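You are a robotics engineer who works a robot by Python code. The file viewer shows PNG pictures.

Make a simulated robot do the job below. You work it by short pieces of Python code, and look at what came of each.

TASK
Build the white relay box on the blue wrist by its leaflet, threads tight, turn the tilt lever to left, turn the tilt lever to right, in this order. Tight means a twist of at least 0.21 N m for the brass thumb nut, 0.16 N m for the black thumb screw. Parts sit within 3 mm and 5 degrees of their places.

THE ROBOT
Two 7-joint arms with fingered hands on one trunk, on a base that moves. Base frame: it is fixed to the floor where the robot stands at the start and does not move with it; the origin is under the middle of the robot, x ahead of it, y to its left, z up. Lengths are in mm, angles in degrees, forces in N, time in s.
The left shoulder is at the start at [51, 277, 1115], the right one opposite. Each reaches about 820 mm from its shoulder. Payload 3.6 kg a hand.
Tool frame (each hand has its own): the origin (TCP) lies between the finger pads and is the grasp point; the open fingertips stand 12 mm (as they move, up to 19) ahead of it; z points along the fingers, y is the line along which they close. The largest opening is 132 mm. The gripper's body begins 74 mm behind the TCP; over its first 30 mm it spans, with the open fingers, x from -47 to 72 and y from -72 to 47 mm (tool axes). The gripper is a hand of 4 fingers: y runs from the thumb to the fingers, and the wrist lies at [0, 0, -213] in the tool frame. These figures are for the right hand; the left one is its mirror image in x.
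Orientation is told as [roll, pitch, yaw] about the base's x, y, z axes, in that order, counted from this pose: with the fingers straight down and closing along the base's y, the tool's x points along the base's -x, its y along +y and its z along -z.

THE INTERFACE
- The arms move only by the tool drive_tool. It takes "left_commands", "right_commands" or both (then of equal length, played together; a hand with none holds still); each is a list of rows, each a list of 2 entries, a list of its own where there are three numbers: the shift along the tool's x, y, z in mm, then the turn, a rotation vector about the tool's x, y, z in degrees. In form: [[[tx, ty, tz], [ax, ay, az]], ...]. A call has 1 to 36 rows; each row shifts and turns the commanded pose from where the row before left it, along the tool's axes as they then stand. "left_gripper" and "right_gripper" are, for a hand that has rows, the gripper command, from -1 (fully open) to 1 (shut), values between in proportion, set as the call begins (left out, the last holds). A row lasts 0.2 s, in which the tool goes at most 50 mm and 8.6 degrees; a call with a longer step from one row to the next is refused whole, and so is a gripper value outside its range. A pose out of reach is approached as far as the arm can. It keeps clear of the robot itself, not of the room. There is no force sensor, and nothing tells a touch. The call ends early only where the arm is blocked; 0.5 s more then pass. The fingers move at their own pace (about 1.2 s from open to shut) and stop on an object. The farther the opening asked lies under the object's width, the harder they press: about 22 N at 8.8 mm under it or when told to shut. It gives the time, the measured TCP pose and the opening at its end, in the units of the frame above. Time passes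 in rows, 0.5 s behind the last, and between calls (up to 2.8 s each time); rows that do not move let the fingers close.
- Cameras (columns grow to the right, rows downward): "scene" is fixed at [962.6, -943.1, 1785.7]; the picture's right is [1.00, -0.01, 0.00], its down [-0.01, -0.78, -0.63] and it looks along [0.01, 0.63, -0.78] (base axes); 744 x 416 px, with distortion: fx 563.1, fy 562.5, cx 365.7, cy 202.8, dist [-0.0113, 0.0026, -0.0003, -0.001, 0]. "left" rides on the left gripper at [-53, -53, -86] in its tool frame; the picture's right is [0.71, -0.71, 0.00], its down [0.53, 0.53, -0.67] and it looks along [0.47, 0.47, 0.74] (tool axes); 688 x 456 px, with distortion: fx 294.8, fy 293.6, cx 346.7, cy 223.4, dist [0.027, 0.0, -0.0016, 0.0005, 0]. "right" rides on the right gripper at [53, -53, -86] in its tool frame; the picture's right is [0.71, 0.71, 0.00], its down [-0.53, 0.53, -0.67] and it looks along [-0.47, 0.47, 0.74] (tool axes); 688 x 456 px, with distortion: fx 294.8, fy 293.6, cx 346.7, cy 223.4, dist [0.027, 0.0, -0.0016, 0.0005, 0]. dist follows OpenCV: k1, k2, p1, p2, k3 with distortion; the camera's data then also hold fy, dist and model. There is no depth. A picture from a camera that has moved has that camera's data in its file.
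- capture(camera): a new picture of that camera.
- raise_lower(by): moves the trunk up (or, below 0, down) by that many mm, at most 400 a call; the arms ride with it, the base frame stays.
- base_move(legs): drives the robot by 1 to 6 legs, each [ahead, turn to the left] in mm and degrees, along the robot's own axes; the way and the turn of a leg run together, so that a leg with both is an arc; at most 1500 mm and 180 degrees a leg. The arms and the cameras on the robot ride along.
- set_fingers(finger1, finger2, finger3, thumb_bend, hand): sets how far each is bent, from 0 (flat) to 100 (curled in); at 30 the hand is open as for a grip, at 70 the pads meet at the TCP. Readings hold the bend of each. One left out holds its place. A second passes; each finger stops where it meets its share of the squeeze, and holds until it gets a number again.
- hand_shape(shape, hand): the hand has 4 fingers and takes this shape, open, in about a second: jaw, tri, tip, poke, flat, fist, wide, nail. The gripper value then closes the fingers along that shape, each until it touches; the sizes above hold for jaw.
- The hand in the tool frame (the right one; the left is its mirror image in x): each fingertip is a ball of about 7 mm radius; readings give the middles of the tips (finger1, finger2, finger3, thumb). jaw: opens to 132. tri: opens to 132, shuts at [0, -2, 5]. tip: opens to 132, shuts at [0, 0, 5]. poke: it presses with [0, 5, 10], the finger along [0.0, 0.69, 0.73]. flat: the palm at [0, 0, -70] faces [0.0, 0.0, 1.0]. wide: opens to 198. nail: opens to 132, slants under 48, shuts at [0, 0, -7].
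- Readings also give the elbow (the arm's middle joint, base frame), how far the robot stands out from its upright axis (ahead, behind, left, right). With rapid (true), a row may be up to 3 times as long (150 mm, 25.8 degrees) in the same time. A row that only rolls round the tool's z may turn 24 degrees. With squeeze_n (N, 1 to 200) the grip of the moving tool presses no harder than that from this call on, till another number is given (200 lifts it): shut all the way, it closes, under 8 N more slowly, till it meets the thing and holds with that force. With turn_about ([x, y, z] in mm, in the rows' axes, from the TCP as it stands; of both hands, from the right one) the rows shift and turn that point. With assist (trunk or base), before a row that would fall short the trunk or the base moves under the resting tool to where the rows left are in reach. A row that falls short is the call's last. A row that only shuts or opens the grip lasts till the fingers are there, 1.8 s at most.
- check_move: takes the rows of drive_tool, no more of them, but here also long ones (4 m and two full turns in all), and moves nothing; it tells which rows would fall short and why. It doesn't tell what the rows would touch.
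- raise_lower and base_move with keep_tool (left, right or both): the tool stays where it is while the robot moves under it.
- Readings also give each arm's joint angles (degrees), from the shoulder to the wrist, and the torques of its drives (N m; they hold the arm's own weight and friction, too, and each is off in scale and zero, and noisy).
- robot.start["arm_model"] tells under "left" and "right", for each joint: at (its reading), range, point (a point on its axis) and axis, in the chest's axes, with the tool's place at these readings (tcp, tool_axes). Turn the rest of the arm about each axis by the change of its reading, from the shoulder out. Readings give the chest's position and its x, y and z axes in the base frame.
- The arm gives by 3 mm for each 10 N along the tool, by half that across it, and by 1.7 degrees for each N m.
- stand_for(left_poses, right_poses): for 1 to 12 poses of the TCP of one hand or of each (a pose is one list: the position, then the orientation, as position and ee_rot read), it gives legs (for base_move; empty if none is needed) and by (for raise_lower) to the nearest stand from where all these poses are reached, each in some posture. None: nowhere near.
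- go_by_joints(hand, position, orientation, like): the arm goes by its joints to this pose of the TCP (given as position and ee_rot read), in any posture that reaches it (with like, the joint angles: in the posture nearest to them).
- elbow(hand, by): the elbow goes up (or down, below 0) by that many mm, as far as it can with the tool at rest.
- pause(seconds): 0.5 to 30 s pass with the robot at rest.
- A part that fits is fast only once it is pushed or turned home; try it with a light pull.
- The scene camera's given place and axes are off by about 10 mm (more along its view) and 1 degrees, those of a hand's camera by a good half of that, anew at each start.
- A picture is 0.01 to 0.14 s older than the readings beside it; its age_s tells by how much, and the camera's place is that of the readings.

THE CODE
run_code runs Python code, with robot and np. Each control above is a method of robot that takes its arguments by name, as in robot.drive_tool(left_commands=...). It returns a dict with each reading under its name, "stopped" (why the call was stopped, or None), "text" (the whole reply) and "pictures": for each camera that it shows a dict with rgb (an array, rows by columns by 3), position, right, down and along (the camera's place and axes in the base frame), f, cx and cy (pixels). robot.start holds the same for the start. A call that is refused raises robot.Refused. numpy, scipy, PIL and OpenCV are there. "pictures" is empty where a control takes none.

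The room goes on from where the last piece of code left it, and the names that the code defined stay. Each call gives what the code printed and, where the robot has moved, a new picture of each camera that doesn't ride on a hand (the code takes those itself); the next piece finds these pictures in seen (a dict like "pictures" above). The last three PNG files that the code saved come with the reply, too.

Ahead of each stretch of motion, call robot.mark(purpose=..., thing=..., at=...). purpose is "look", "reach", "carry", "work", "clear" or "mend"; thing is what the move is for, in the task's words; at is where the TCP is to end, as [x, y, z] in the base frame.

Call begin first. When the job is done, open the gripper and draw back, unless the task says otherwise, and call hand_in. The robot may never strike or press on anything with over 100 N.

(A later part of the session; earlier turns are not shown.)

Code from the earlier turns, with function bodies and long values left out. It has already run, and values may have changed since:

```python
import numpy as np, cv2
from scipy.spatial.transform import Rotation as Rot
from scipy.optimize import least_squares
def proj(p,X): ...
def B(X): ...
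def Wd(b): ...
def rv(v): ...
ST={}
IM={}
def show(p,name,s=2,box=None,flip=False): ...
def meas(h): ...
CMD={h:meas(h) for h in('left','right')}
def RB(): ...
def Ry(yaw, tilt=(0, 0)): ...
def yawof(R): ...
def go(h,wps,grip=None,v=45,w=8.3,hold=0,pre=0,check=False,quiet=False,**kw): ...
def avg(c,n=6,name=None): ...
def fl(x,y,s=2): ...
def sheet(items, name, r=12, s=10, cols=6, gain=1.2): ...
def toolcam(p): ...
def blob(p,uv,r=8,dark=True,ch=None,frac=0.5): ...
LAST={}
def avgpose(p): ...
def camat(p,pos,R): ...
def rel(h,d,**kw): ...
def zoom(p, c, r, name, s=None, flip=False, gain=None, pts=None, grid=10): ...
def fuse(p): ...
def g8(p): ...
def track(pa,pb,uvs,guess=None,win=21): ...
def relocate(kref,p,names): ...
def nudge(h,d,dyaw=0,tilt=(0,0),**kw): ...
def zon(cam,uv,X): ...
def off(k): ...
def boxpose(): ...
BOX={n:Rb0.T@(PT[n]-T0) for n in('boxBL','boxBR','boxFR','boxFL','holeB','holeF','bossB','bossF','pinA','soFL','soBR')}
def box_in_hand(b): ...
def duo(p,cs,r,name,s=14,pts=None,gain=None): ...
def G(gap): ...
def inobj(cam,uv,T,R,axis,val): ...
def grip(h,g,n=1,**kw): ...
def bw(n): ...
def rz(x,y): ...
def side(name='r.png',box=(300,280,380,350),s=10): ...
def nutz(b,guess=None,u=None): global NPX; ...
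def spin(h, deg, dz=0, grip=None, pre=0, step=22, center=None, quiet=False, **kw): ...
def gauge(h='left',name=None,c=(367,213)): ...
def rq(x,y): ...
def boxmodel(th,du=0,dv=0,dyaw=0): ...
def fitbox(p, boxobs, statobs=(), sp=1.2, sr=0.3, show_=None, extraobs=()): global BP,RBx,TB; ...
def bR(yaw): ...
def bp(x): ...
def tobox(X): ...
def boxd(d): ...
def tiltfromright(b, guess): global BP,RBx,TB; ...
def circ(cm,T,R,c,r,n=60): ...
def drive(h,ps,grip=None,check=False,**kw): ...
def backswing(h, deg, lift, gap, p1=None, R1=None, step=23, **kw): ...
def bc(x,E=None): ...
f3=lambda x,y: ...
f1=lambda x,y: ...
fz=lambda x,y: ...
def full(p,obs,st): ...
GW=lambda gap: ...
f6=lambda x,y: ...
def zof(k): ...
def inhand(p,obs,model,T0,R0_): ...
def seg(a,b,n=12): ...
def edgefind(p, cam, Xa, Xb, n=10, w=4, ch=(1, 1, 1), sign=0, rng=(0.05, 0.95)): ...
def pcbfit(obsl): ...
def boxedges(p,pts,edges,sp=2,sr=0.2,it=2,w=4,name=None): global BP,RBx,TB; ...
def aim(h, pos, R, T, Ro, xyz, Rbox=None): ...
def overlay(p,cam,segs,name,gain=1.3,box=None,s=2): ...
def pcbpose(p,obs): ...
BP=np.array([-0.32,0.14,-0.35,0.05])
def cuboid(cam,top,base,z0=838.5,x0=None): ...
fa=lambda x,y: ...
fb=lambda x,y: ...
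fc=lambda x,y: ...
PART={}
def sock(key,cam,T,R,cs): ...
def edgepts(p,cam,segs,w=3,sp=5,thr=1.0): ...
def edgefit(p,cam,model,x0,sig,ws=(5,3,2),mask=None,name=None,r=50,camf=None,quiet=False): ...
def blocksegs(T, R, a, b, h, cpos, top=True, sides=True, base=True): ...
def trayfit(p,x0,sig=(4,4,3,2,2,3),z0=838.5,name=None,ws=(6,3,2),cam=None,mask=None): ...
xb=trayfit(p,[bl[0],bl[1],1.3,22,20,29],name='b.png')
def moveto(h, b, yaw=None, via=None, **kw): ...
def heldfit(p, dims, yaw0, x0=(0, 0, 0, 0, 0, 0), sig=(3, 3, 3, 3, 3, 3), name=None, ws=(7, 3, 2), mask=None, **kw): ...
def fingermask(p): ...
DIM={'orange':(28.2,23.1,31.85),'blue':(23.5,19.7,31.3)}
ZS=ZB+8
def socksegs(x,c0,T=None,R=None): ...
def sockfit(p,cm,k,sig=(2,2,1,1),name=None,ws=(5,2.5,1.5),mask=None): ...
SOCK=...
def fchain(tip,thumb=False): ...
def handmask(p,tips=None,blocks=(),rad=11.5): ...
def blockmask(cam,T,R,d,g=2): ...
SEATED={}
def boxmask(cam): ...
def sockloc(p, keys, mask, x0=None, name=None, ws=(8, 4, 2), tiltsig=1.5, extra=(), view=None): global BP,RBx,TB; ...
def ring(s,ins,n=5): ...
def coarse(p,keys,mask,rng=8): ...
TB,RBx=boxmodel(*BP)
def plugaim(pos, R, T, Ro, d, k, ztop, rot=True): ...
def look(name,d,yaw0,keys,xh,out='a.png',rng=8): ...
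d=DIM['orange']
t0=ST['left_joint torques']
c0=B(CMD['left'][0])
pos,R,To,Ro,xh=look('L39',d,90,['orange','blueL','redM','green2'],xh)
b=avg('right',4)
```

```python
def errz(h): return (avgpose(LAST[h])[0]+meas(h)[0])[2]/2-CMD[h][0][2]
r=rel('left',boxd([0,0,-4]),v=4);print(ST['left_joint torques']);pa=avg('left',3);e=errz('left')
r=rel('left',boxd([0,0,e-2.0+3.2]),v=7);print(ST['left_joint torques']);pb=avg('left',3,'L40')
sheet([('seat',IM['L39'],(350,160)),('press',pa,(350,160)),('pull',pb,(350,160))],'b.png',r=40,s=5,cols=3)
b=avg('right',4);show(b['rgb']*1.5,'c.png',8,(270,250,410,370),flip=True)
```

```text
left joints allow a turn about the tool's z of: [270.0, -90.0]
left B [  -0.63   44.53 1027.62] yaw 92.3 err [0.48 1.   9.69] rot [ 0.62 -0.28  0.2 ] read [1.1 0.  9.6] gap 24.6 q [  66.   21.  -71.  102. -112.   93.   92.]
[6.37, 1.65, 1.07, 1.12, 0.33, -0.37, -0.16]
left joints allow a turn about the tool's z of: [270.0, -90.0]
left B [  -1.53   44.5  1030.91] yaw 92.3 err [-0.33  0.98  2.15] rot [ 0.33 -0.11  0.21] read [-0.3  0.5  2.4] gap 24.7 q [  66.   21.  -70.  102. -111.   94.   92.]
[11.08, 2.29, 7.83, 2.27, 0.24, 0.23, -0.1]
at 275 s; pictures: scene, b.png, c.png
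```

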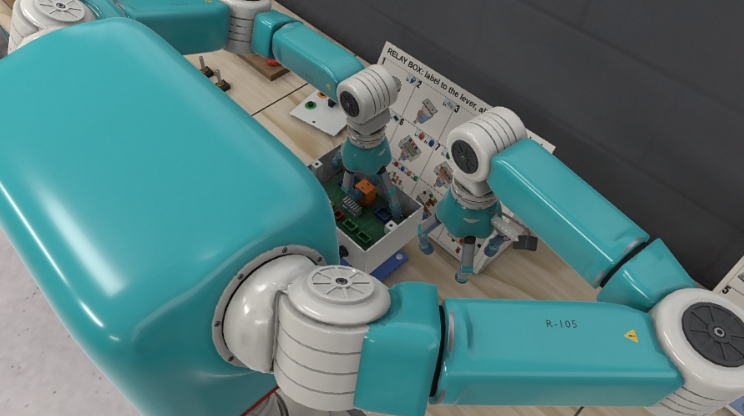

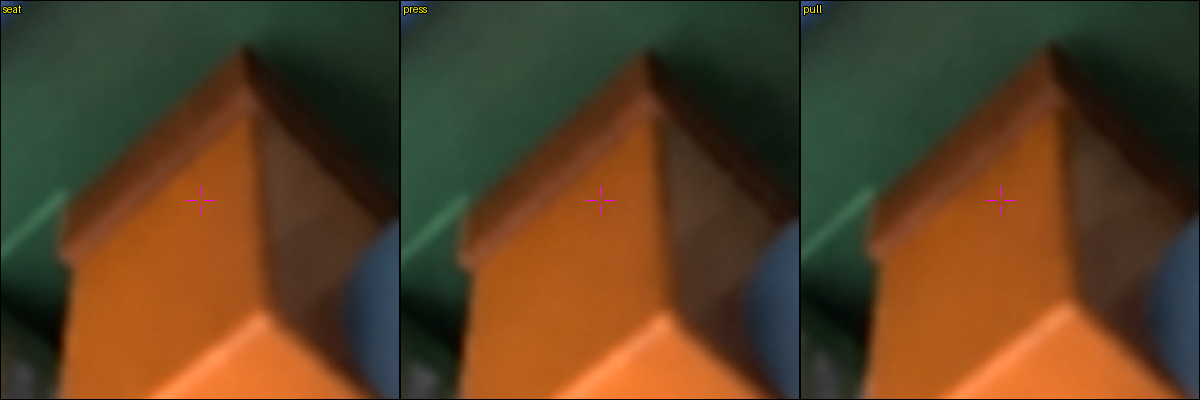

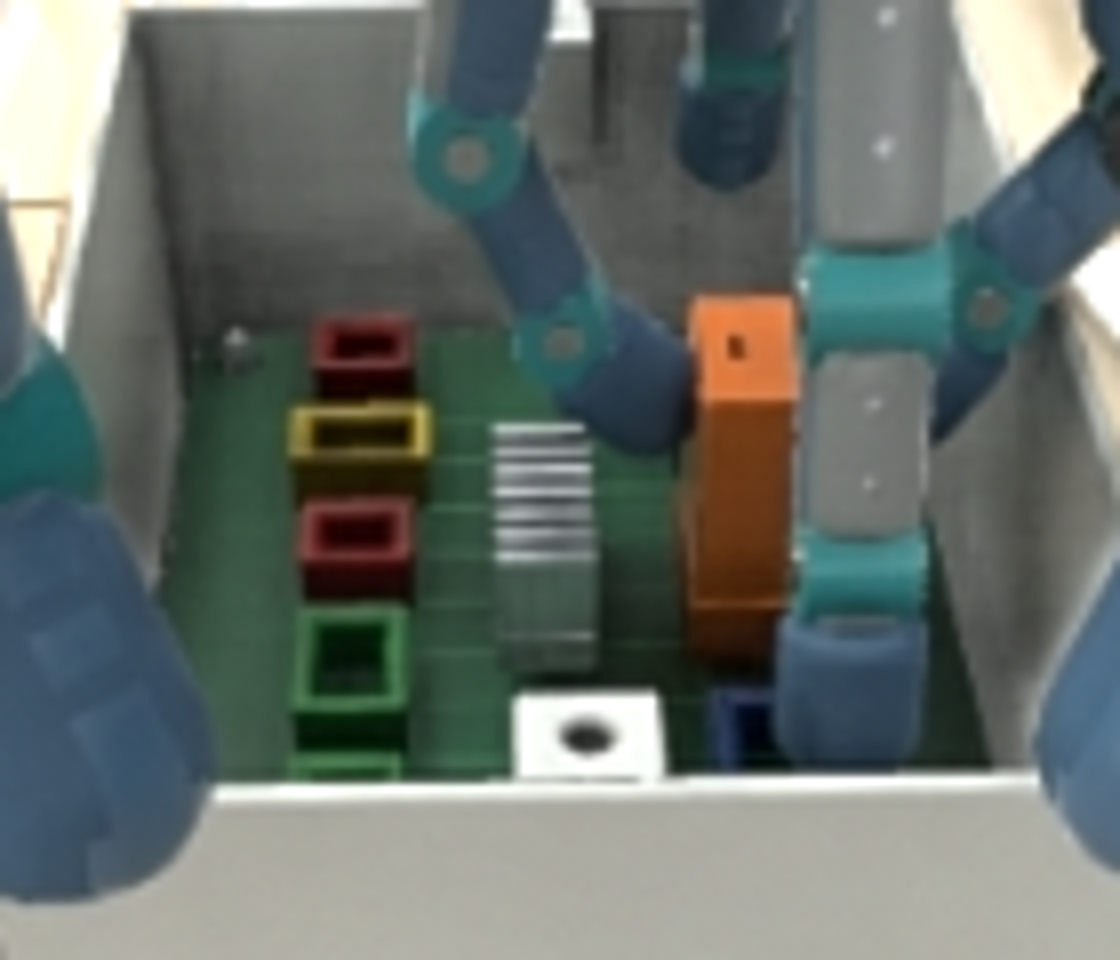

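```python
r=rel('left',boxd([0,0,2.4]),v=7);print(ST['left_joint torques']);pc=avg('left',3,'L41')
sheet([('seat',IM['L39'],(350,160)),('rest',pb,(350,160)),('pull',pc,(350,160))],'b.png',r=40,s=5,cols=3)
b=avg('right',4);show(b['rgb']*1.5,'c.png',8,(270,250,410,370),flip=True)
```

```text
left joints allow a turn about the tool's z of: [270.0, -90.0]
left B [  -0.45   44.38 1031.95] yaw 92.3 err [0.77 0.86 0.79] rot [ 0.26 -0.03  0.2 ] read [1.3 1.2 1. ] gap 23.8 q [  66.   21.  -70.  102. -111.   94.   92.]
[12.82, 2.11, 10.16, 2.62, 0.31, 0.29, -0.09]
at 276 s; pictures: scene, b.png, c.png
```

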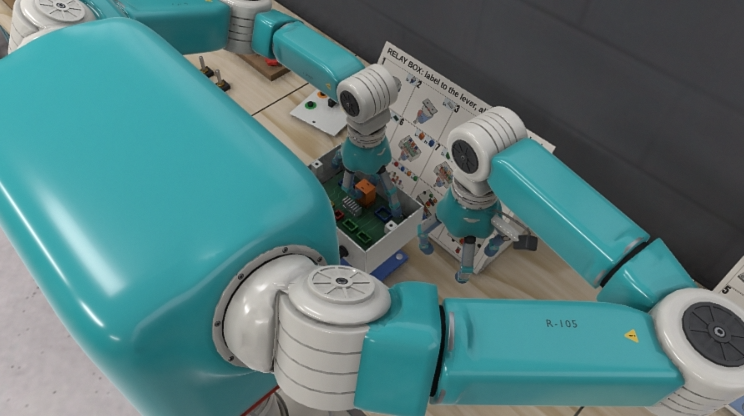

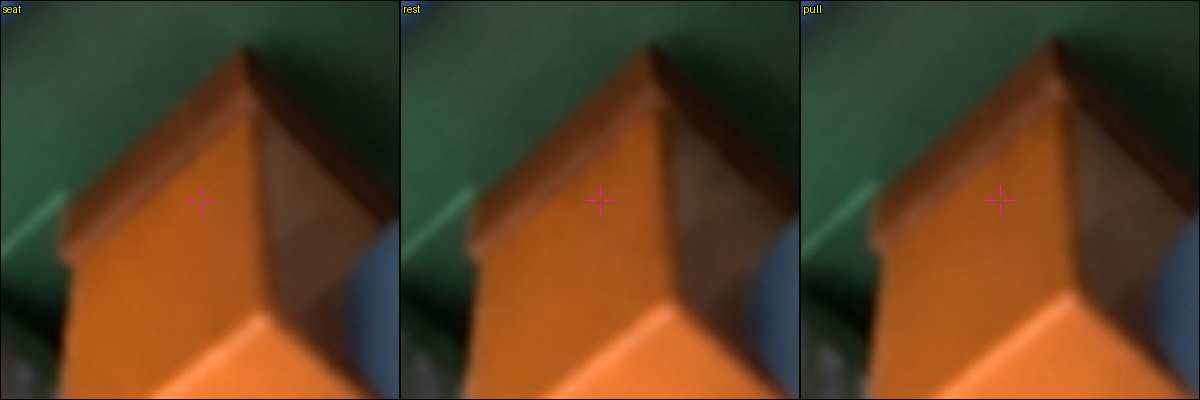

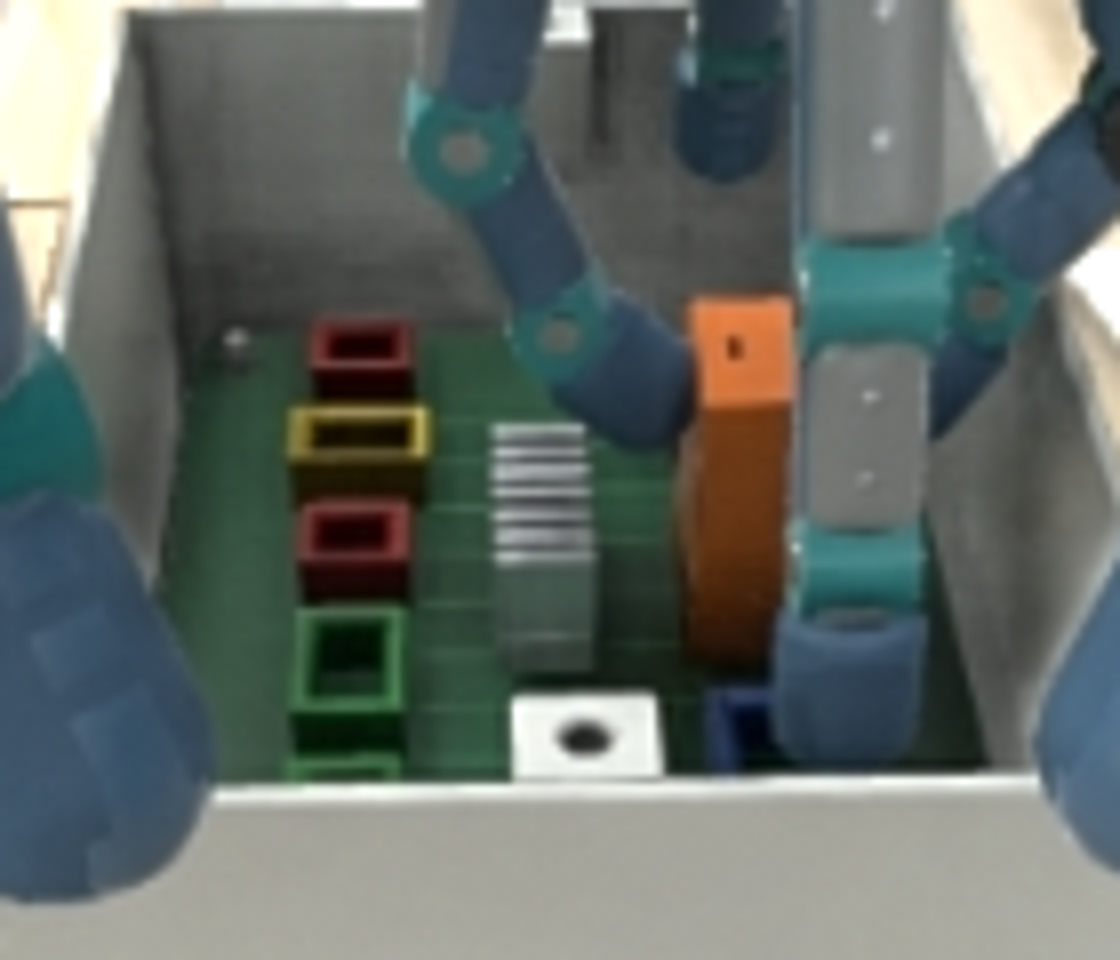

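```python
SEATED['orange']=DIM['orange']
robot.mark(purpose='clear',thing='orange relay',at=[float(x) for x in CMD['left'][0]+[0,0,35]])
c0=B(CMD['left'][0])
r=go('left',[(c0+boxd([0,0,-2]),None),(c0+boxd([0,-0.5,8]),None,10),(c0+boxd([0,-1,36]),None,28)],grip=G(33));print(ST['left_fingertips'])
p=avg('left',4,'L42');show(p['rgb']*1.5,'c.png',2,flip=True)
robot.mark(purpose='reach',thing='blue relay',at=[float(x) for x in Wd((xb[0],xb[1],870))])
EL=np.array([-0.3,0.3,2.0])
Lw=[((-90,40,1082),92),((-220,28,1062),92),((-330,2,985),92),((xb[0]-EL[0]+4,xb[1]-EL[1],930),92,40),((xb[0]-EL[0],xb[1]-EL[1],900),92,30)]
r=go('left',Lw);print(ST['left_fingertips'])
p=avg('left',4,'L43');show(p['rgb']*1.3,'a.png',2,flip=True)
xb=trayfit(p,PART['blue1'],sig=(3,3,2,.5,.5,1),name='b.png',mask=handmask(p))
```

```text
left joints allow a turn about the tool's z of: [270.0, -80.0]
left B [  -1.53   43.33 1068.81] yaw 92.3 err [-0.04  0.81  1.65] rot [ 0.31 -0.03  0.23] read [0.2 0.5 2.2] gap 32.9 q [  69.   22.  -67.  105. -107.   97.   94.]
[[-94.3, -0.6, -6.5], [0.3, 21.6, 4.8], [94.2, 0.5, -7.0], [-0.1, -22.6, 6.0]]
left joints allow a turn about the tool's z of: [260.0, -170.0]
left B [-381.3    -9.96  901.  ] yaw 92.2 err [-0.01  0.53  1.  ] rot [ 0.18 -0.06  0.15] read [0.4 0.3 1.2] gap 32.9 q [  27.   76.  -65.  115. -119.   61.   52.]
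[[-94.3, -0.6, -6.5], [0.3, 21.6, 4.8], [95.0, 0.6, -8.7], [-0.1, -22.6, 6.0]]
fit [-382.02  -10.69    2.75   22.86   20.24   29.4 ] n 49 inl 43 rms 0.34
b.png px = (308,108) + xy/8
at 280 s; pictures: scene, c.png, a.png, b.png
```

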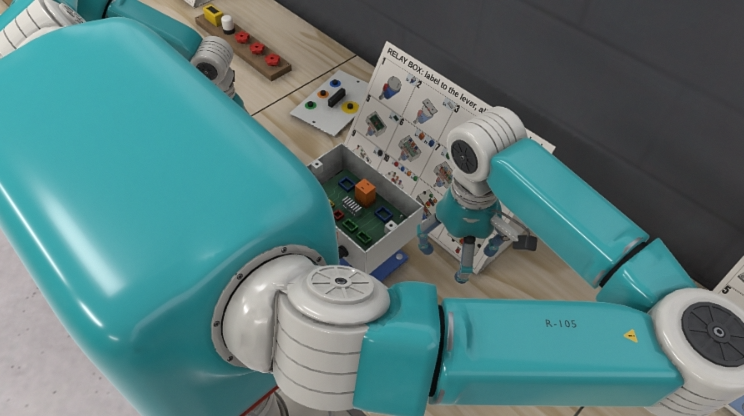

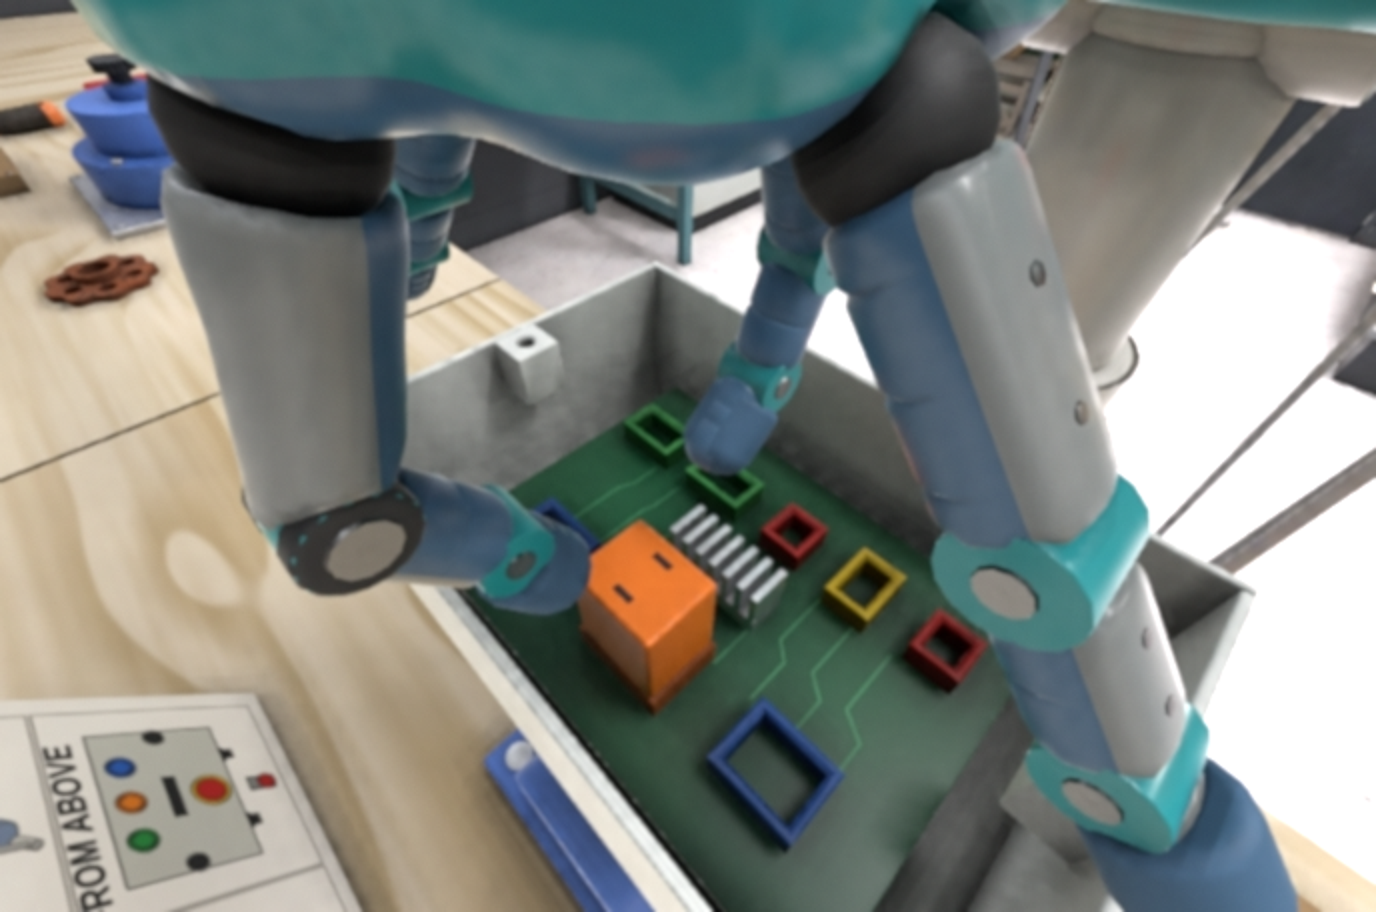

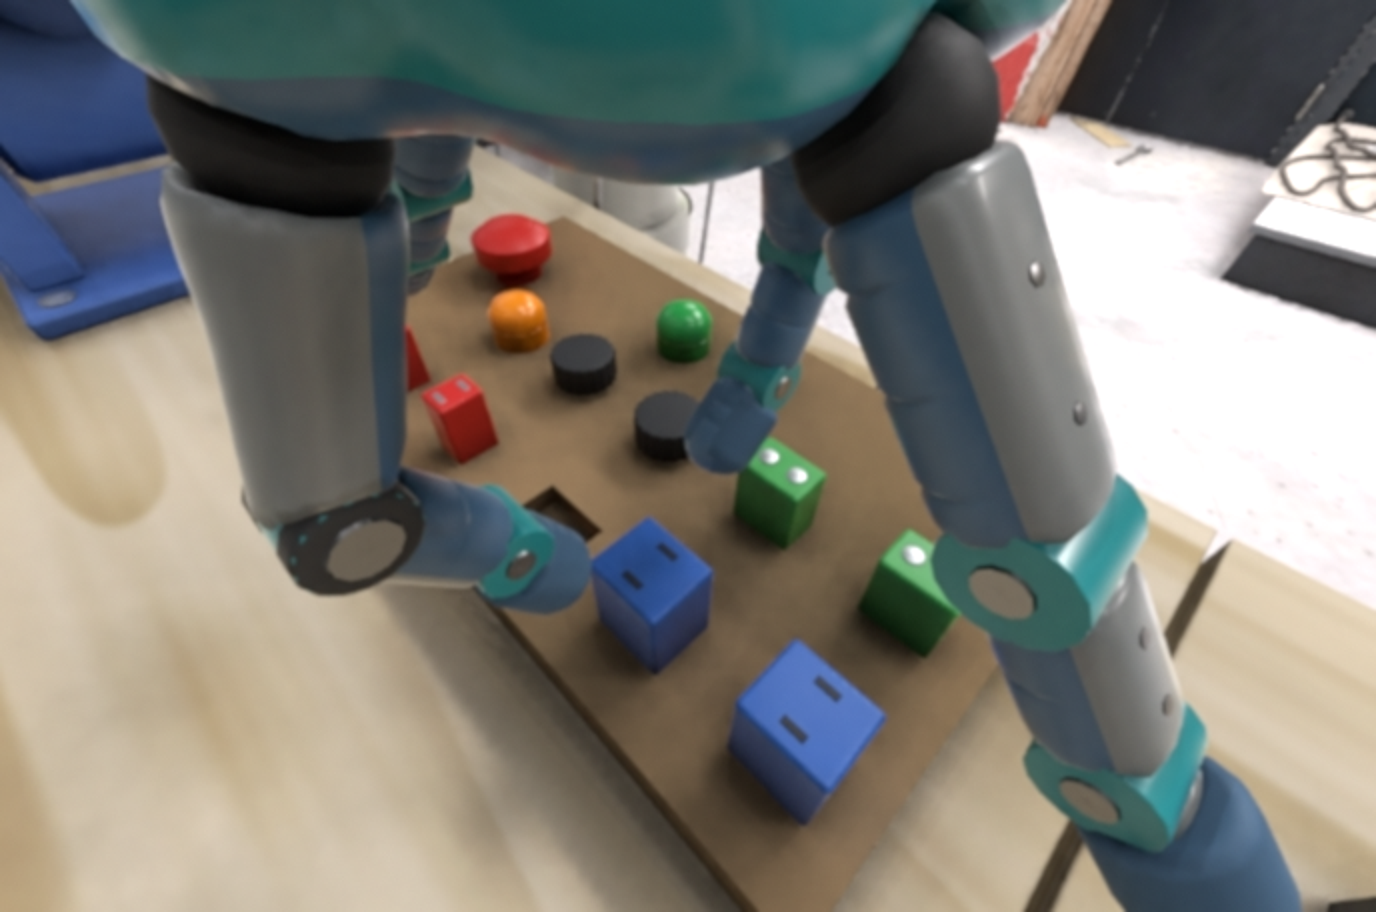

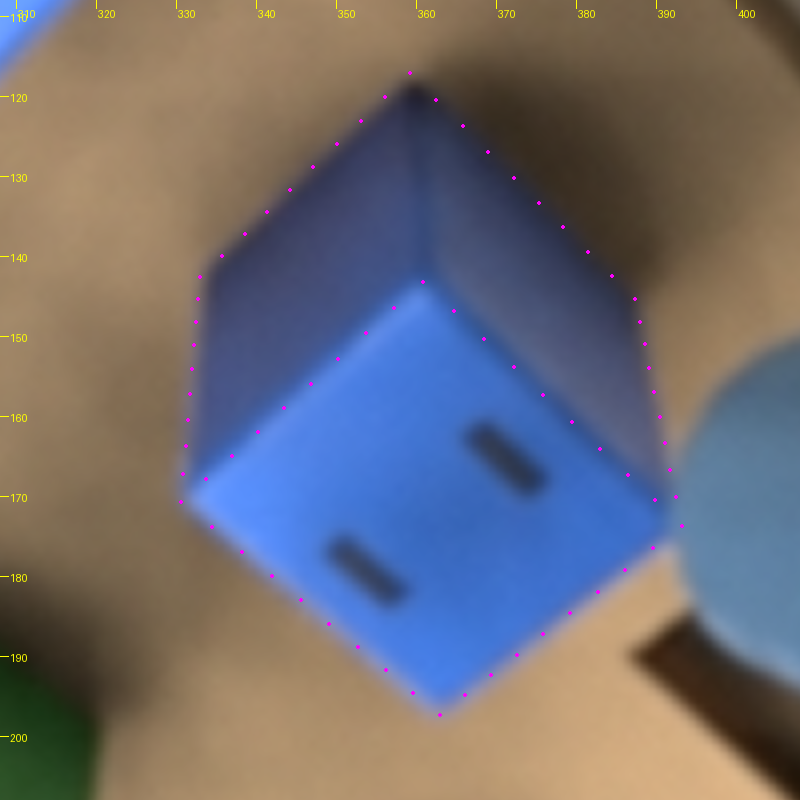

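```python
def unbias(p,T,tips):
    # slide along the camera's ray until the block is centred in the pinch
    c=np.array(toolcam(p)['position']);yc=(tips[1][1]+tips[3][1])/2+0.75;k=(yc-c[1])/(T[1]-c[1]);return c+(T-c)*k,k
def look(name,d,yaw0,keys,xh,out='a.png',rng=8,view=None):
    p=avg('left',4,name);T,Ro,xh=heldfit(p,d,yaw0,x0=xh,ws=(5,2.5,1.5),mask=handmask(p,rad=10),name='b.png')
    mk=handmask(p,blocks=[(T,Ro,(d[0],d[1],d[2]+3))])|boxmask(camat(p,*avgpose(p)))
    T,k=unbias(p,T,ST['left_fingertips']);print('held',T,'scale %.3f'%k)
    pos,R=sockloc(p,keys,mk,x0=coarse(p,keys,mk,rng),ws=(3,2,1.5),name=out,tiltsig=1.0,view=view)
    print('plug tip in box',tobox(pos+R@(T+Ro@[0,0,-d[2]-8])),'top',tobox(pos+R@T),'(seated %.1f)'%(ZS+d[2]),'axes',np.degrees(Rot.from_matrix(RBx.T@R@Ro).as_rotvec()))
    return pos,R,T,Ro,xh
def carry(k,d,yaw,EB=np.array([-2.6,1.3,2.2]),over=18,mid=None):
    s=SOCK[k];c0=B(CMD['left'][0]);y0=yawof(CMD['left'][1]);R1=bR(yaw);sy=1 if yaw>0 else -1
    tg=bp([s[0],s[1]+1.0*sy,ZS+d[2]+over+1])-EB
    W_=[(c0+[0,0,16],None,8)]+(mid or [((c0[0]+10,max(c0[1]+10,0),970),y0,40),((-265,25,1058),y0)])+[((-165,max(tg[1]-6,15),1093),R1),((tg[0]-50,tg[1],1094),R1),(tg+[-6,0,26],R1,35),(tg,R1,14)]
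    return go('left',W_)
# sockets further left, from the picture taken on leaving
p=IM['L42'];tp=[[-94.3,-0.6,-6.5],[0.3,21.6,4.8],[94.2,0.5,-7.0],[-0.1,-22.6,6.0]];mk=handmask(p,tips=tp)|boxmask(camat(p,*avgpose(p)));ks=['blueL','redM','green2','green1']
pos,R=sockloc(p,ks,mk,x0=coarse(p,ks,mk),ws=(3,2,1.5));cm=camat(p,pos,R)
for k in('yellow','redL'):y_=sockfit(p,cm,k,mask=mk,ws=(3,2,1.5))
x_=trayfit(IM['L43'],[-429.6,-12.3,2,22.9,20.2,30],sig=(3,3,2,.5,.5,1),mask=handmask(IM['L43']));PART['blue2']=x_
x_=trayfit(IM['L43'],[-286,-7.5,2,12.2,14.9,25],sig=(3,3,2,.5,.5,1),mask=handmask(IM['L43']));PART['red2']=x_
DIM['blue']=d=(23.0,20.1,30.0)
r=moveto('left',(xb[0]+0.3,xb[1]+0.2,869.8),92.2,via=12,v=19)
r=grip('left',G(13),squeeze_n=10);print(ST['left_fingertips'])
robot.mark(purpose='carry',thing='blue relay',at=[float(x) for x in bw([48.5,31,-8])])
r=carry('blueR',d,90);print(ST['left_fingertips'])
pos,R,To,Ro,xh=look('L44',d,90,['blueR','green2','green1','redM','orange'],np.array([-0.7,0,-0.5,0,0,0]))
```

```text
coarse [ 1.86 -0.66  3.56  1.97]
fit [-0.78  2.3   0.78 -0.05 -0.01 -0.35  0.21] n 95 inl 95 rms 0.33
tilt -0.27 hand shift [-2.23  0.96  0.78] hand in box [-1.21 30.85 32.7 ]
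yellow fit [-34.67 -30.7   16.05  22.49] n 28 inl 26 rms 0.21
redL fit [-63.05 -30.52  15.92  17.34] n 27 inl 27 rms 0.25
fit [-429.96  -12.51    2.19   23.37   19.71   30.79] n 59 inl 57 rms 0.23
fit [-286.75   -7.11    2.97   12.34   14.89   24.93] n 12 inl 10 rms 0.11
left joints allow a turn about the tool's z of: [260.0, -170.0]
left B [-381.26   -9.47  871.11] yaw 92.1 err [0.45 1.55 2.3 ] rot [ 0.38 -0.05  0.08] read [0.3 1.3 2.6] gap 32.9 q [  26.   72.  -66.  110. -122.   59.   51.]
left t 282.7 gap 20.2 [16.0, 66.0, 14.0, 64.0] [[-85.4, -0.6, -1.2], [0.3, 14.2, 4.5], [87.9, 0.2, -1.6], [0.8, -14.9, 4.1]]
[[-85.4, -0.6, -1.2], [0.3, 14.2, 4.5], [87.9, 0.2, -1.6], [0.8, -14.9, 4.1]]
left joints allow a turn about the tool's z of: [270.0, -90.0]
left B [  49.31   46.77 1047.03] yaw 91.7 err [0.72 0.94 2.5 ] rot [ 0.48  0.04 -0.19] read [1.8 0.2 2.6] gap 19.4 q [  71.   13.  -71.   95. -109.   94.   93.]
[[-84.2, 0.1, 0.7], [0.3, 14.2, 4.5], [85.2, 0.3, -0.9], [0.8, -14.9, 4.1]]
fit [-1.33 -0.62  0.96 -0.07  1.39 -0.02] n 39 inl 39 rms 0.32
b.png px = (295,126) + xy/6
held [-0.1   0.4   2.87] scale 1.021
coarse [ 1.35 -0.67  2.13 -0.01]
fit [ 0.38  2.9   3.08  0.17 -0.19 -0.11  0.73] n 81 inl 80 rms 0.39
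tilt 0.46 hand shift [-1.9   2.23  3.08] hand in box [47.96 33.82 13.6 ]
plug tip in box [ 49.3   33.89 -27.25] top [47.9  33.46 10.72] (seated -9.4) axes [ 0.65 -2.11 -0.29]
at 287 s; pictures: scene, b.png, a.png
```

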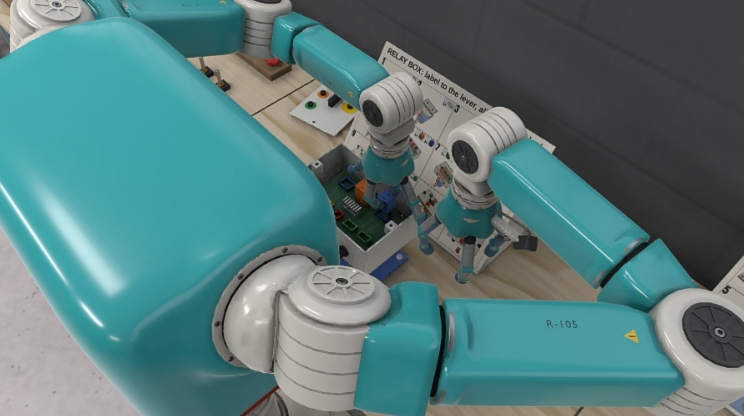

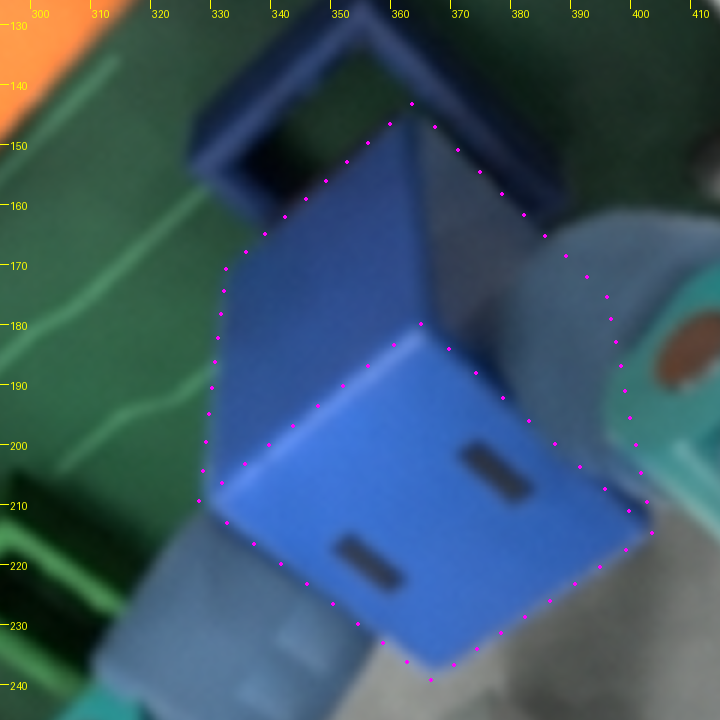

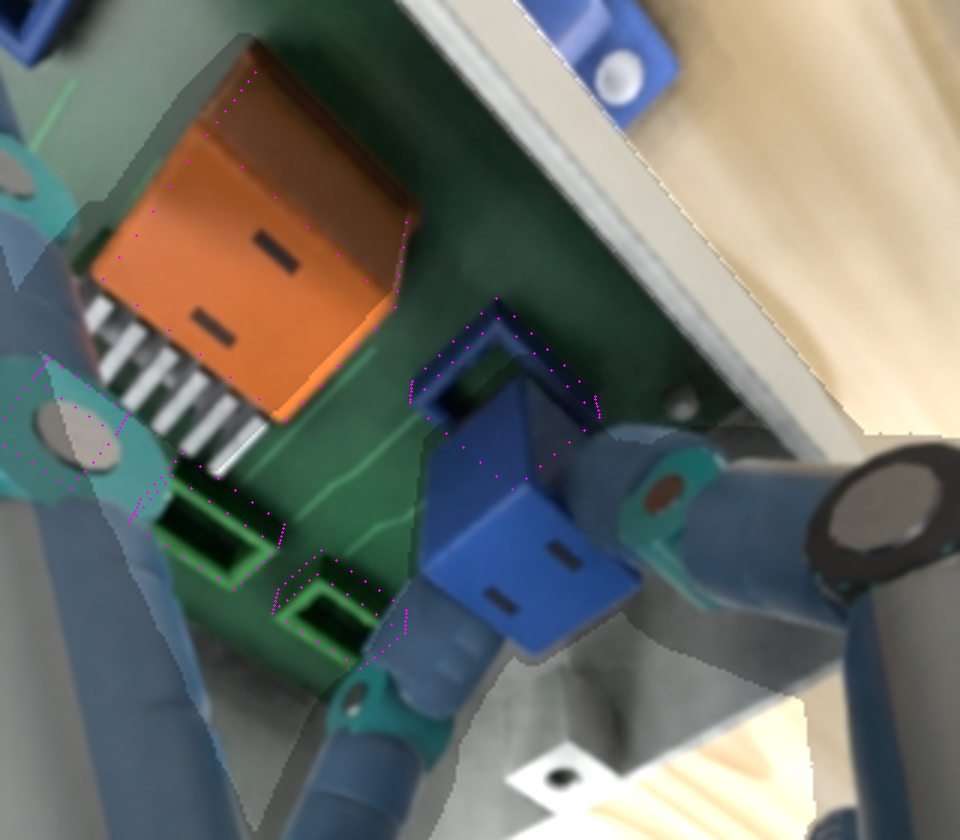

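```python
def edgefit(p,cam,model,x0,sig,ws=(5,3,2),mask=None,name=None,r=50,camf=None,quiet=False,xp=None):
    x=np.array(x0,float);x0=x.copy() if xp is None else np.array(xp,float);sig=np.array(sig,float)
    for w in ws:
        E=edgepts(p,camf(x) if camf else cam,model(x),w)
        if mask is not None:E=[e for e in E if not (mask[e[0]] if isinstance(mask,list) else mask)[int(e[2][1]+.5),int(e[2][0]+.5)]]
        si=np.array([e[0] for e in E]);tt=np.array([e[1] for e in E])[:,None];U=np.array([e[2] for e in E]);N=np.array([e[3] for e in E]);wt=np.array([e[4] for e in E])
        def res(x):
            S=np.array(model(x));return ((proj(camf(x) if camf else cam,S[si,0]*(1-tt)+S[si,1]*tt)-U)*N).sum(1)
        def f(x):
            r_=res(x)/0.9;return np.r_[wt*np.sign(r_)*np.sqrt(np.log1p(r_**2/0.8)*0.8),(x-x0)/sig]
        x=least_squares(f,x).x
    r_=res(x)
    if not quiet:print('fit',x.round(2),'n',len(E),'inl',(abs(r_)<.8).sum(),'rms %.2f'%np.sqrt(np.mean(r_[abs(r_)<.8]**2)))
    if name:
        c_=camf(x) if camf else cam;P=np.concatenate([proj(c_,seg(a,b,10)) for a,b in model(x)]);zoom(p,U.mean(0),r,name,s=int(400/r),pts=P)
    return x
# tilt by the parked right camera
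b=IM['R37'];RS=np.array([fl(574,555),fl(792,551)]);RH=blob(b,fl(703,354),r=6);RH2=blob(b,fl(691,177),r=4)
BPk=BP.copy();BPS=np.array([2,.2,.2,.3]);BP[0]=0
prR=fitbox(b,[('bossF',RH),('bossB',RH2),('boxBL',fl(589,172)),('boxBR',fl(793,170))],[('wbFR',RS[0]),('wbBR',RS[1])],sp=1.5,sr=0.2);TILT0=BP[0];cmR=camat(b,*prR);BP[1:]=BPk[1:]
def rtilt(b=None):
    global TB,RBx
    b=b or avg('right',3);a=IM['R37'];st=(track(a,b,RS)-RS).mean(0)
    def px(t):
        T,R=boxmodel(t,*BP[1:]);return proj(cmR,T+R@BOX['bossF'])[0]
    g0=np.asarray(a['rgb'],np.float32).mean(2);g1=np.asarray(b['rgb'],np.float32).mean(2);x,y=RH.round().astype(int)
    tp_=g0[y-9:y+4,x-8:x+9];m=cv2.matchTemplate(g1[y-49:y+44,x-14:x+15],tp_,cv2.TM_CCOEFF_NORMED);j,i=np.unravel_index(m.argmax(),m.shape)
    q=blob(b,RH+[i-6,j-40],r=5);dlt=q-st-RH;s=least_squares(lambda t:px(t[0])-px(TILT0)-dlt,[0.])
    print('right cam: tilt %.2f'%s.x[0],'match %.2f'%m.max(),'res',s.fun.round(1))
    if m.max()>0.7: BP[0]=s.x[0];TB,RBx=boxmodel(*BP)
    return s.x[0]
rtilt(IM['R38']);rtilt()
p=IM['L36'];mk=handmask(p,tips=[[-74.4,-0.8,3.8],[0.1,16.7,4.2],[74.4,0,3.6],[0.3,-15.8,4.2]])
ks=['orange','blueL','redM','green2'];so=dict(SEATED);SEATED.clear();mk=mk|boxmask(camat(p,*avgpose(p)))|blockmask(toolcam(p),np.array([-.8,0,-1]),Ry(90).T@RB(),(28.2,23.1,35)).astype(bool)
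tk=BP[0];pos,R=sockloc(p,ks,mk,x0=coarse(p,ks,mk),ws=(3,2,1.5),tiltsig=0.2);SEATED.update(so);cm=camat(p,pos,R)
for q in[(1138,665),(1103,728),(1208,802),(1236,722),(1171,728),(1332,525),(512,281),(652,201)]:print(q,inobj(cm,fl(*q),TB,RBx,2,0).round(1))
BP[0]=tk;TB,RBx=boxmodel(*BP)
```

```text
box tilt,du,dv,dyaw [-0.29  0.19 -0.42 -0.08] hand shift [0.02 1.11 0.1 ] [ 0.02  0.02 -0.02] res [-0.2  0.1 -0.4 -0.6  1.7 -0.2 -0.6  0.4 -0.1  0.1  0.3  0.1]
right cam: tilt -0.29 match 0.94 res [-0.3  0. ]
right cam: tilt -0.28 match 0.90 res [-0.2  0. ]
coarse [ 1.8   0.05  2.83 -0.01]
fit [ 0.25  2.93  0.39  0.08  0.04 -0.27 -0.04] n 123 inl 123 rms 0.38
tilt -0.32 hand shift [-2.01  2.15  0.39] hand in box [-1.92 31.51  9.95]
(1138, 665) [-88.   -6.4   0. ]
(1103, 728) [-87.6   8.9   0. ]
(1208, 802) [-102.2    8.8    0. ]
(1236, 722) [-102.1   -7.4    0. ]
(1171, 728) [-95.2   1.1  -0. ]
(1332, 525) [-105.2  -66.3    0. ]
(512, 281) [92.4 -0.4  0. ]
(652, 201) [101.9 -69.6   0. ]
at 287 s; pictures: none, as the robot has not moved
```

```python
SOCK['yellow']=[-34.7,-30.8,16.0,22.3];SOCK['redL']=[-63.05,-30.7,15.9,17.0];SOCK['redM'][3]=16.8
SEATM={}
def sockloc(p,keys,mask,x0=None,name=None,ws=(8,4,2),tiltsig=0.2,view=None,mask2=None,zp=0.5):
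    global TB,RBx,BP
    p0,R0_=avgpose(p);BP0=BP.copy();c0=tobox(camat(p,p0,R0_)['position'])
    def camf(x): return camat(p,p0+x[:3],rv(np.radians(x[3:6]))@R0_)
    def model(x,tags=None):
        T,R=boxmodel(BP0[0]+x[6],*BP0[1:]);S=[]
        for k in keys:
            s=SOCK[k]
            if k in SEATED:
                m=SEATM.get(k,[s[0],s[1],*SEATED[k]]);n_=blocksegs(T+R@[m[0],m[1],ZS+m[4]],R,m[2],m[3],m[4],T+R@c0,base=False,sides=False)
            else: n_=blocksegs(T+R@[s[0],s[1],ZS],R,s[2],s[3],8,T+R@c0)
            S+=n_
            if tags is not None:tags+=[k in SEATED]*len(n_)
        return S
    x=np.zeros(7) if x0 is None else np.array(x0,float);tags=[];model(x,tags);mask2=mask if mask2 is None else mask2
    x=edgefit(p,None,model,x,[3,3,0.8,.25,.25,.35,tiltsig],ws,mask=[mask2 if t else mask for t in tags],camf=camf,xp=[0,2,zp,0,0,-0.25,0])
    BP=BP0.copy();BP[0]+=x[6];TB,RBx=boxmodel(*BP);pos,R=p0+x[:3],rv(np.radians(x[3:6]))@R0_
    print('tilt %.2f'%BP[0],'hand shift',RB().T@x[:3],'hand in box',tobox(pos))
    if name:
        q=dict(p);q['rgb']=np.asarray(p['rgb'])*np.where(mask2,0.75,1)[...,None];overlay(q,camf(x),[seg(a,b,7) for a,b in model(x)],name,gain=1.9,box=view or (190,20,510,300),s=3)
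    return pos,R
def seatfit(p,cm,k,mask,name=None):
    s=SOCK[k];d=SEATED[k];c0=np.array(cm['position']);print(k,end=' ')
    def model(x): return blocksegs(bw([x[0],x[1],ZS+x[4]]),RBx,x[2],x[3],x[4]-3,c0+RBx@[x[0]-s[0],x[1]-s[1],0],base=False)
    SEATM[k]=edgefit(p,cm,model,[s[0],s[1],*d],[.25,.25,.6,.6,1.5],(4,2.5,1.5),mask=mask,name=name);return SEATM[k]
p=IM['L42'];mk2=handmask(p,tips=tp);mk=mk2|boxmask(camat(p,*avgpose(p)));ks=['blueL','redM','green2','green1','yellow','redL']
pos,R=sockloc(p,ks,mk,x0=coarse(p,ks,mk),ws=(3,2,1.5));seatfit(p,camat(p,pos,R),'orange',mk2,'c.png')
def look(name,d,yaw0,keys,xh,out='a.png',rng=8,view=None,p=None):
    if p is None: rtilt();p=avg('left',4,name)
    T,Ro,xh=heldfit(p,d,yaw0,x0=xh,ws=(5,2.5,1.5),mask=handmask(p,rad=10),name='b.png')
    mk2=handmask(p,blocks=[(T,Ro,(d[0],d[1],d[2]+3))]);mk=mk2|boxmask(camat(p,*avgpose(p)))
    T,k=unbias(p,T,ST['left_fingertips']);print('held',T,'scale %.3f'%k)
    pos,R=sockloc(p,keys,mk,x0=coarse(p,keys,mk,rng),ws=(4,2,1.5),name=out,view=view,mask2=mk2)
    print('plug tip in box',tobox(pos+R@(T+Ro@[0,0,-d[2]-8])),'top',tobox(pos+R@T),'(seated %.1f)'%(ZS+d[2]),'axes',np.degrees(Rot.from_matrix(RBx.T@R@Ro).as_rotvec()))
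    return pos,R,T,Ro,xh
pos,R,To,Ro,xh=look('L44',d,90,['blueR','green2','green1','orange'],xh,p=IM['L44'])
```

```text
coarse [ 2.15 -0.67  2.13 -0.01]
fit [-0.74  2.28  0.73 -0.    0.07 -0.34 -0.02] n 150 inl 149 rms 0.34
tilt -0.30 hand shift [-2.19  0.98  0.73] hand in box [-1.07 30.86 32.65]
orange fit [-0.26 30.83 28.97 23.58 33.12] n 37 inl 37 rms 0.20
c.png px = (308,112) + xy/8
fit [-1.25 -0.54  1.15 -0.04  1.29 -0.06] n 39 inl 39 rms 0.33
b.png px = (294,124) + xy/6
held [-0.11  0.4   2.92] scale 1.019
coarse [ 1.46 -0.67  2.13 -0.01]
fit [-1.15  1.96  0.56 -0.07 -0.16 -0.27  0.12] n 101 inl 101 rms 0.31
tilt -0.18 hand shift [-2.22  0.45  0.56] hand in box [49.37 32.06 10.54]
plug tip in box [ 50.27  32.01 -30.37] top [49.27 31.69  7.61] (seated -9.4) axes [ 0.5  -1.52 -0.41]
at 287 s; pictures: c.png, b.png, a.png
```

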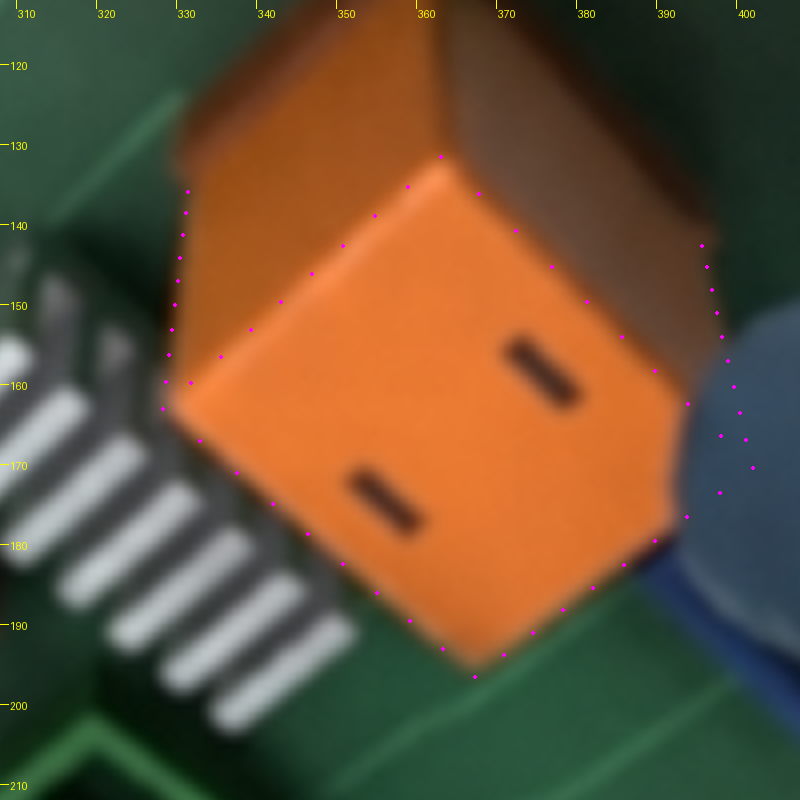

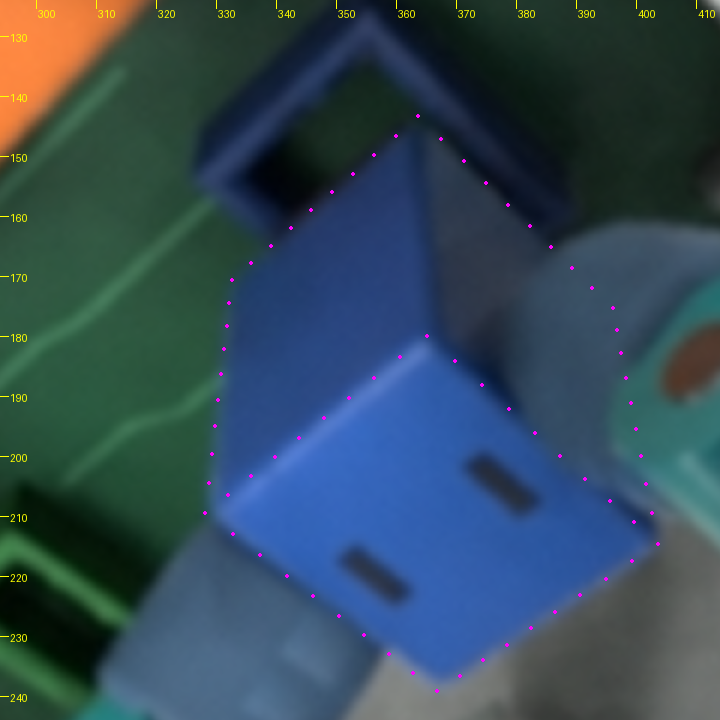

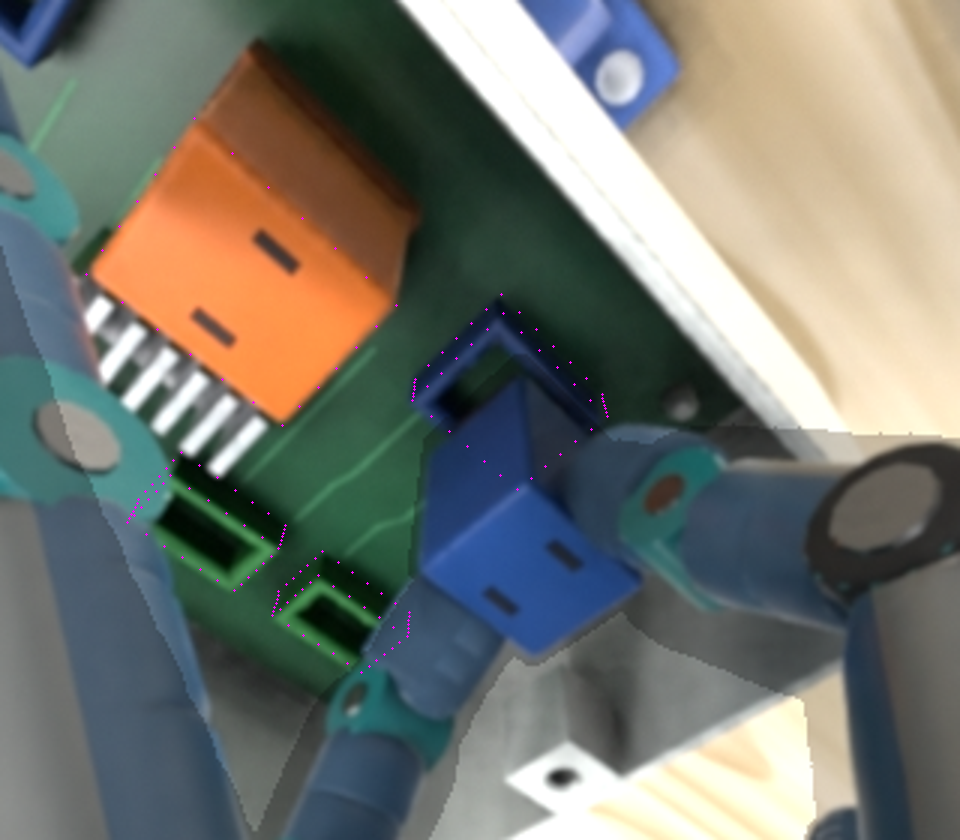

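```python
DIM['blue']=d=(23.3,20.3,30.7)
def insert(k,d,yaw0,keys,st,thing,push=3.5,view=None):
    pos,R,To,Ro,xh=st
    r=go('left',[(*plugaim(pos,R,To,Ro,d,k,ZS+d[2]+11),5)])
    pos,R,To,Ro,xh=look('Li',d,yaw0,keys,xh,rng=5,view=view)
    tip=tobox(pos+R@(To+Ro@[0,0,-d[2]-8]));e=np.array(SOCK[k][:2])-tip[:2];print('offset',e)
    if np.abs(e).max()>2.2 or abs(tip[2]-(ZS+3))>3: print('NOT pushed');return pos,R,To,Ro,xh
    robot.mark(purpose='work',thing=thing,at=[float(x) for x in bw([*SOCK[k][:2],ZS+d[2]])])
    c0=B(CMD['left'][0]);dz=tip[2]-(ZS-8);t0=np.array(ST['left_joint torques'])
    r=go('left',[(c0+boxd([*(e*0.9),-2]),None,4),(c0+boxd([*(e*0.9),-dz-push]),None,4.5)]);print('torque change',np.array(ST['left_joint torques'])-t0)
    st=look('Lj',d,yaw0,keys,xh,rng=6,view=view)
    b=avg('right',4);show(b['rgb']*1.5,'c.png',8,(270,250,410,370),flip=True);return st
st=insert('blueR',d,90,['blueR','green2','green1','orange'],(pos,R,To,Ro,xh),'blue relay')
```

```text
left joints allow a turn about the tool's z of: [260.0, -90.0]
left B [  48.32   45.37 1042.32] yaw 92.3 err [0.38 0.22 3.12] rot [ 0.47  0.13 -0.03] read [ 1.1 -0.3  3. ] gap 19.4 q [  72.   12.  -71.   93. -109.   94.   93.]
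right cam: tilt -0.22 match 0.93 res [-0.2  0. ]
fit [-0.29  0.2   2.8  -0.28  0.88 -0.39] n 42 inl 42 rms 0.29
b.png px = (297,127) + xy/6
held [-0.04  0.4   3.19] scale 1.004
coarse [1.45 0.09 5.66 1.98]
fit [-0.34  3.23  0.75 -0.03 -0.18 -0.39  0.12] n 93 inl 92 rms 0.39
tilt -0.10 hand shift [-2.62  1.92  0.75] hand in box [47.75 32.16  6.09]
plug tip in box [ 47.34  31.64 -35.79] top [47.63 31.77  2.91] (seated -8.7) axes [-0.19  0.44  0.39]
offset [ 1.16 -0.64]
left joints allow a turn about the tool's z of: [260.0, -90.0]
left B [  48.96   45.53 1030.43] yaw 92.3 err [-0.07  0.92  6.33] rot [ 0.6  -0.09 -0.05] read [0.8 1.1 6.4] gap 20.1 q [  71.   12.  -72.   92. -110.   93.   93.]
torque change [-2.83  0.47 -3.39 -0.88 -0.17 -0.15 -0.07]
right cam: tilt -0.23 match 0.92 res [ 0.4 -0. ]
fit [-0.29 -0.51  1.02 -1.73 -2.69 -0.75] n 40 inl 40 rms 0.25
b.png px = (294,131) + xy/6
held [-0.03 -0.3   1.41] scale 1.004
coarse [ 1.41 -1.41  0.02 -2.  ]
fit [-0.03  1.75  1.16  0.13 -0.15 -0.2   0.04] n 85 inl 85 rms 0.37
tilt -0.19 hand shift [-1.32  1.15  1.16] hand in box [49.87 31.5  -5.48]
plug tip in box [ 47.12  30.82 -45.48] top [49.81 31.8  -6.88] (seated -8.7) axes [-1.42  4.    0.96]
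at 289 s; pictures: scene, b.png, a.png, c.png
```

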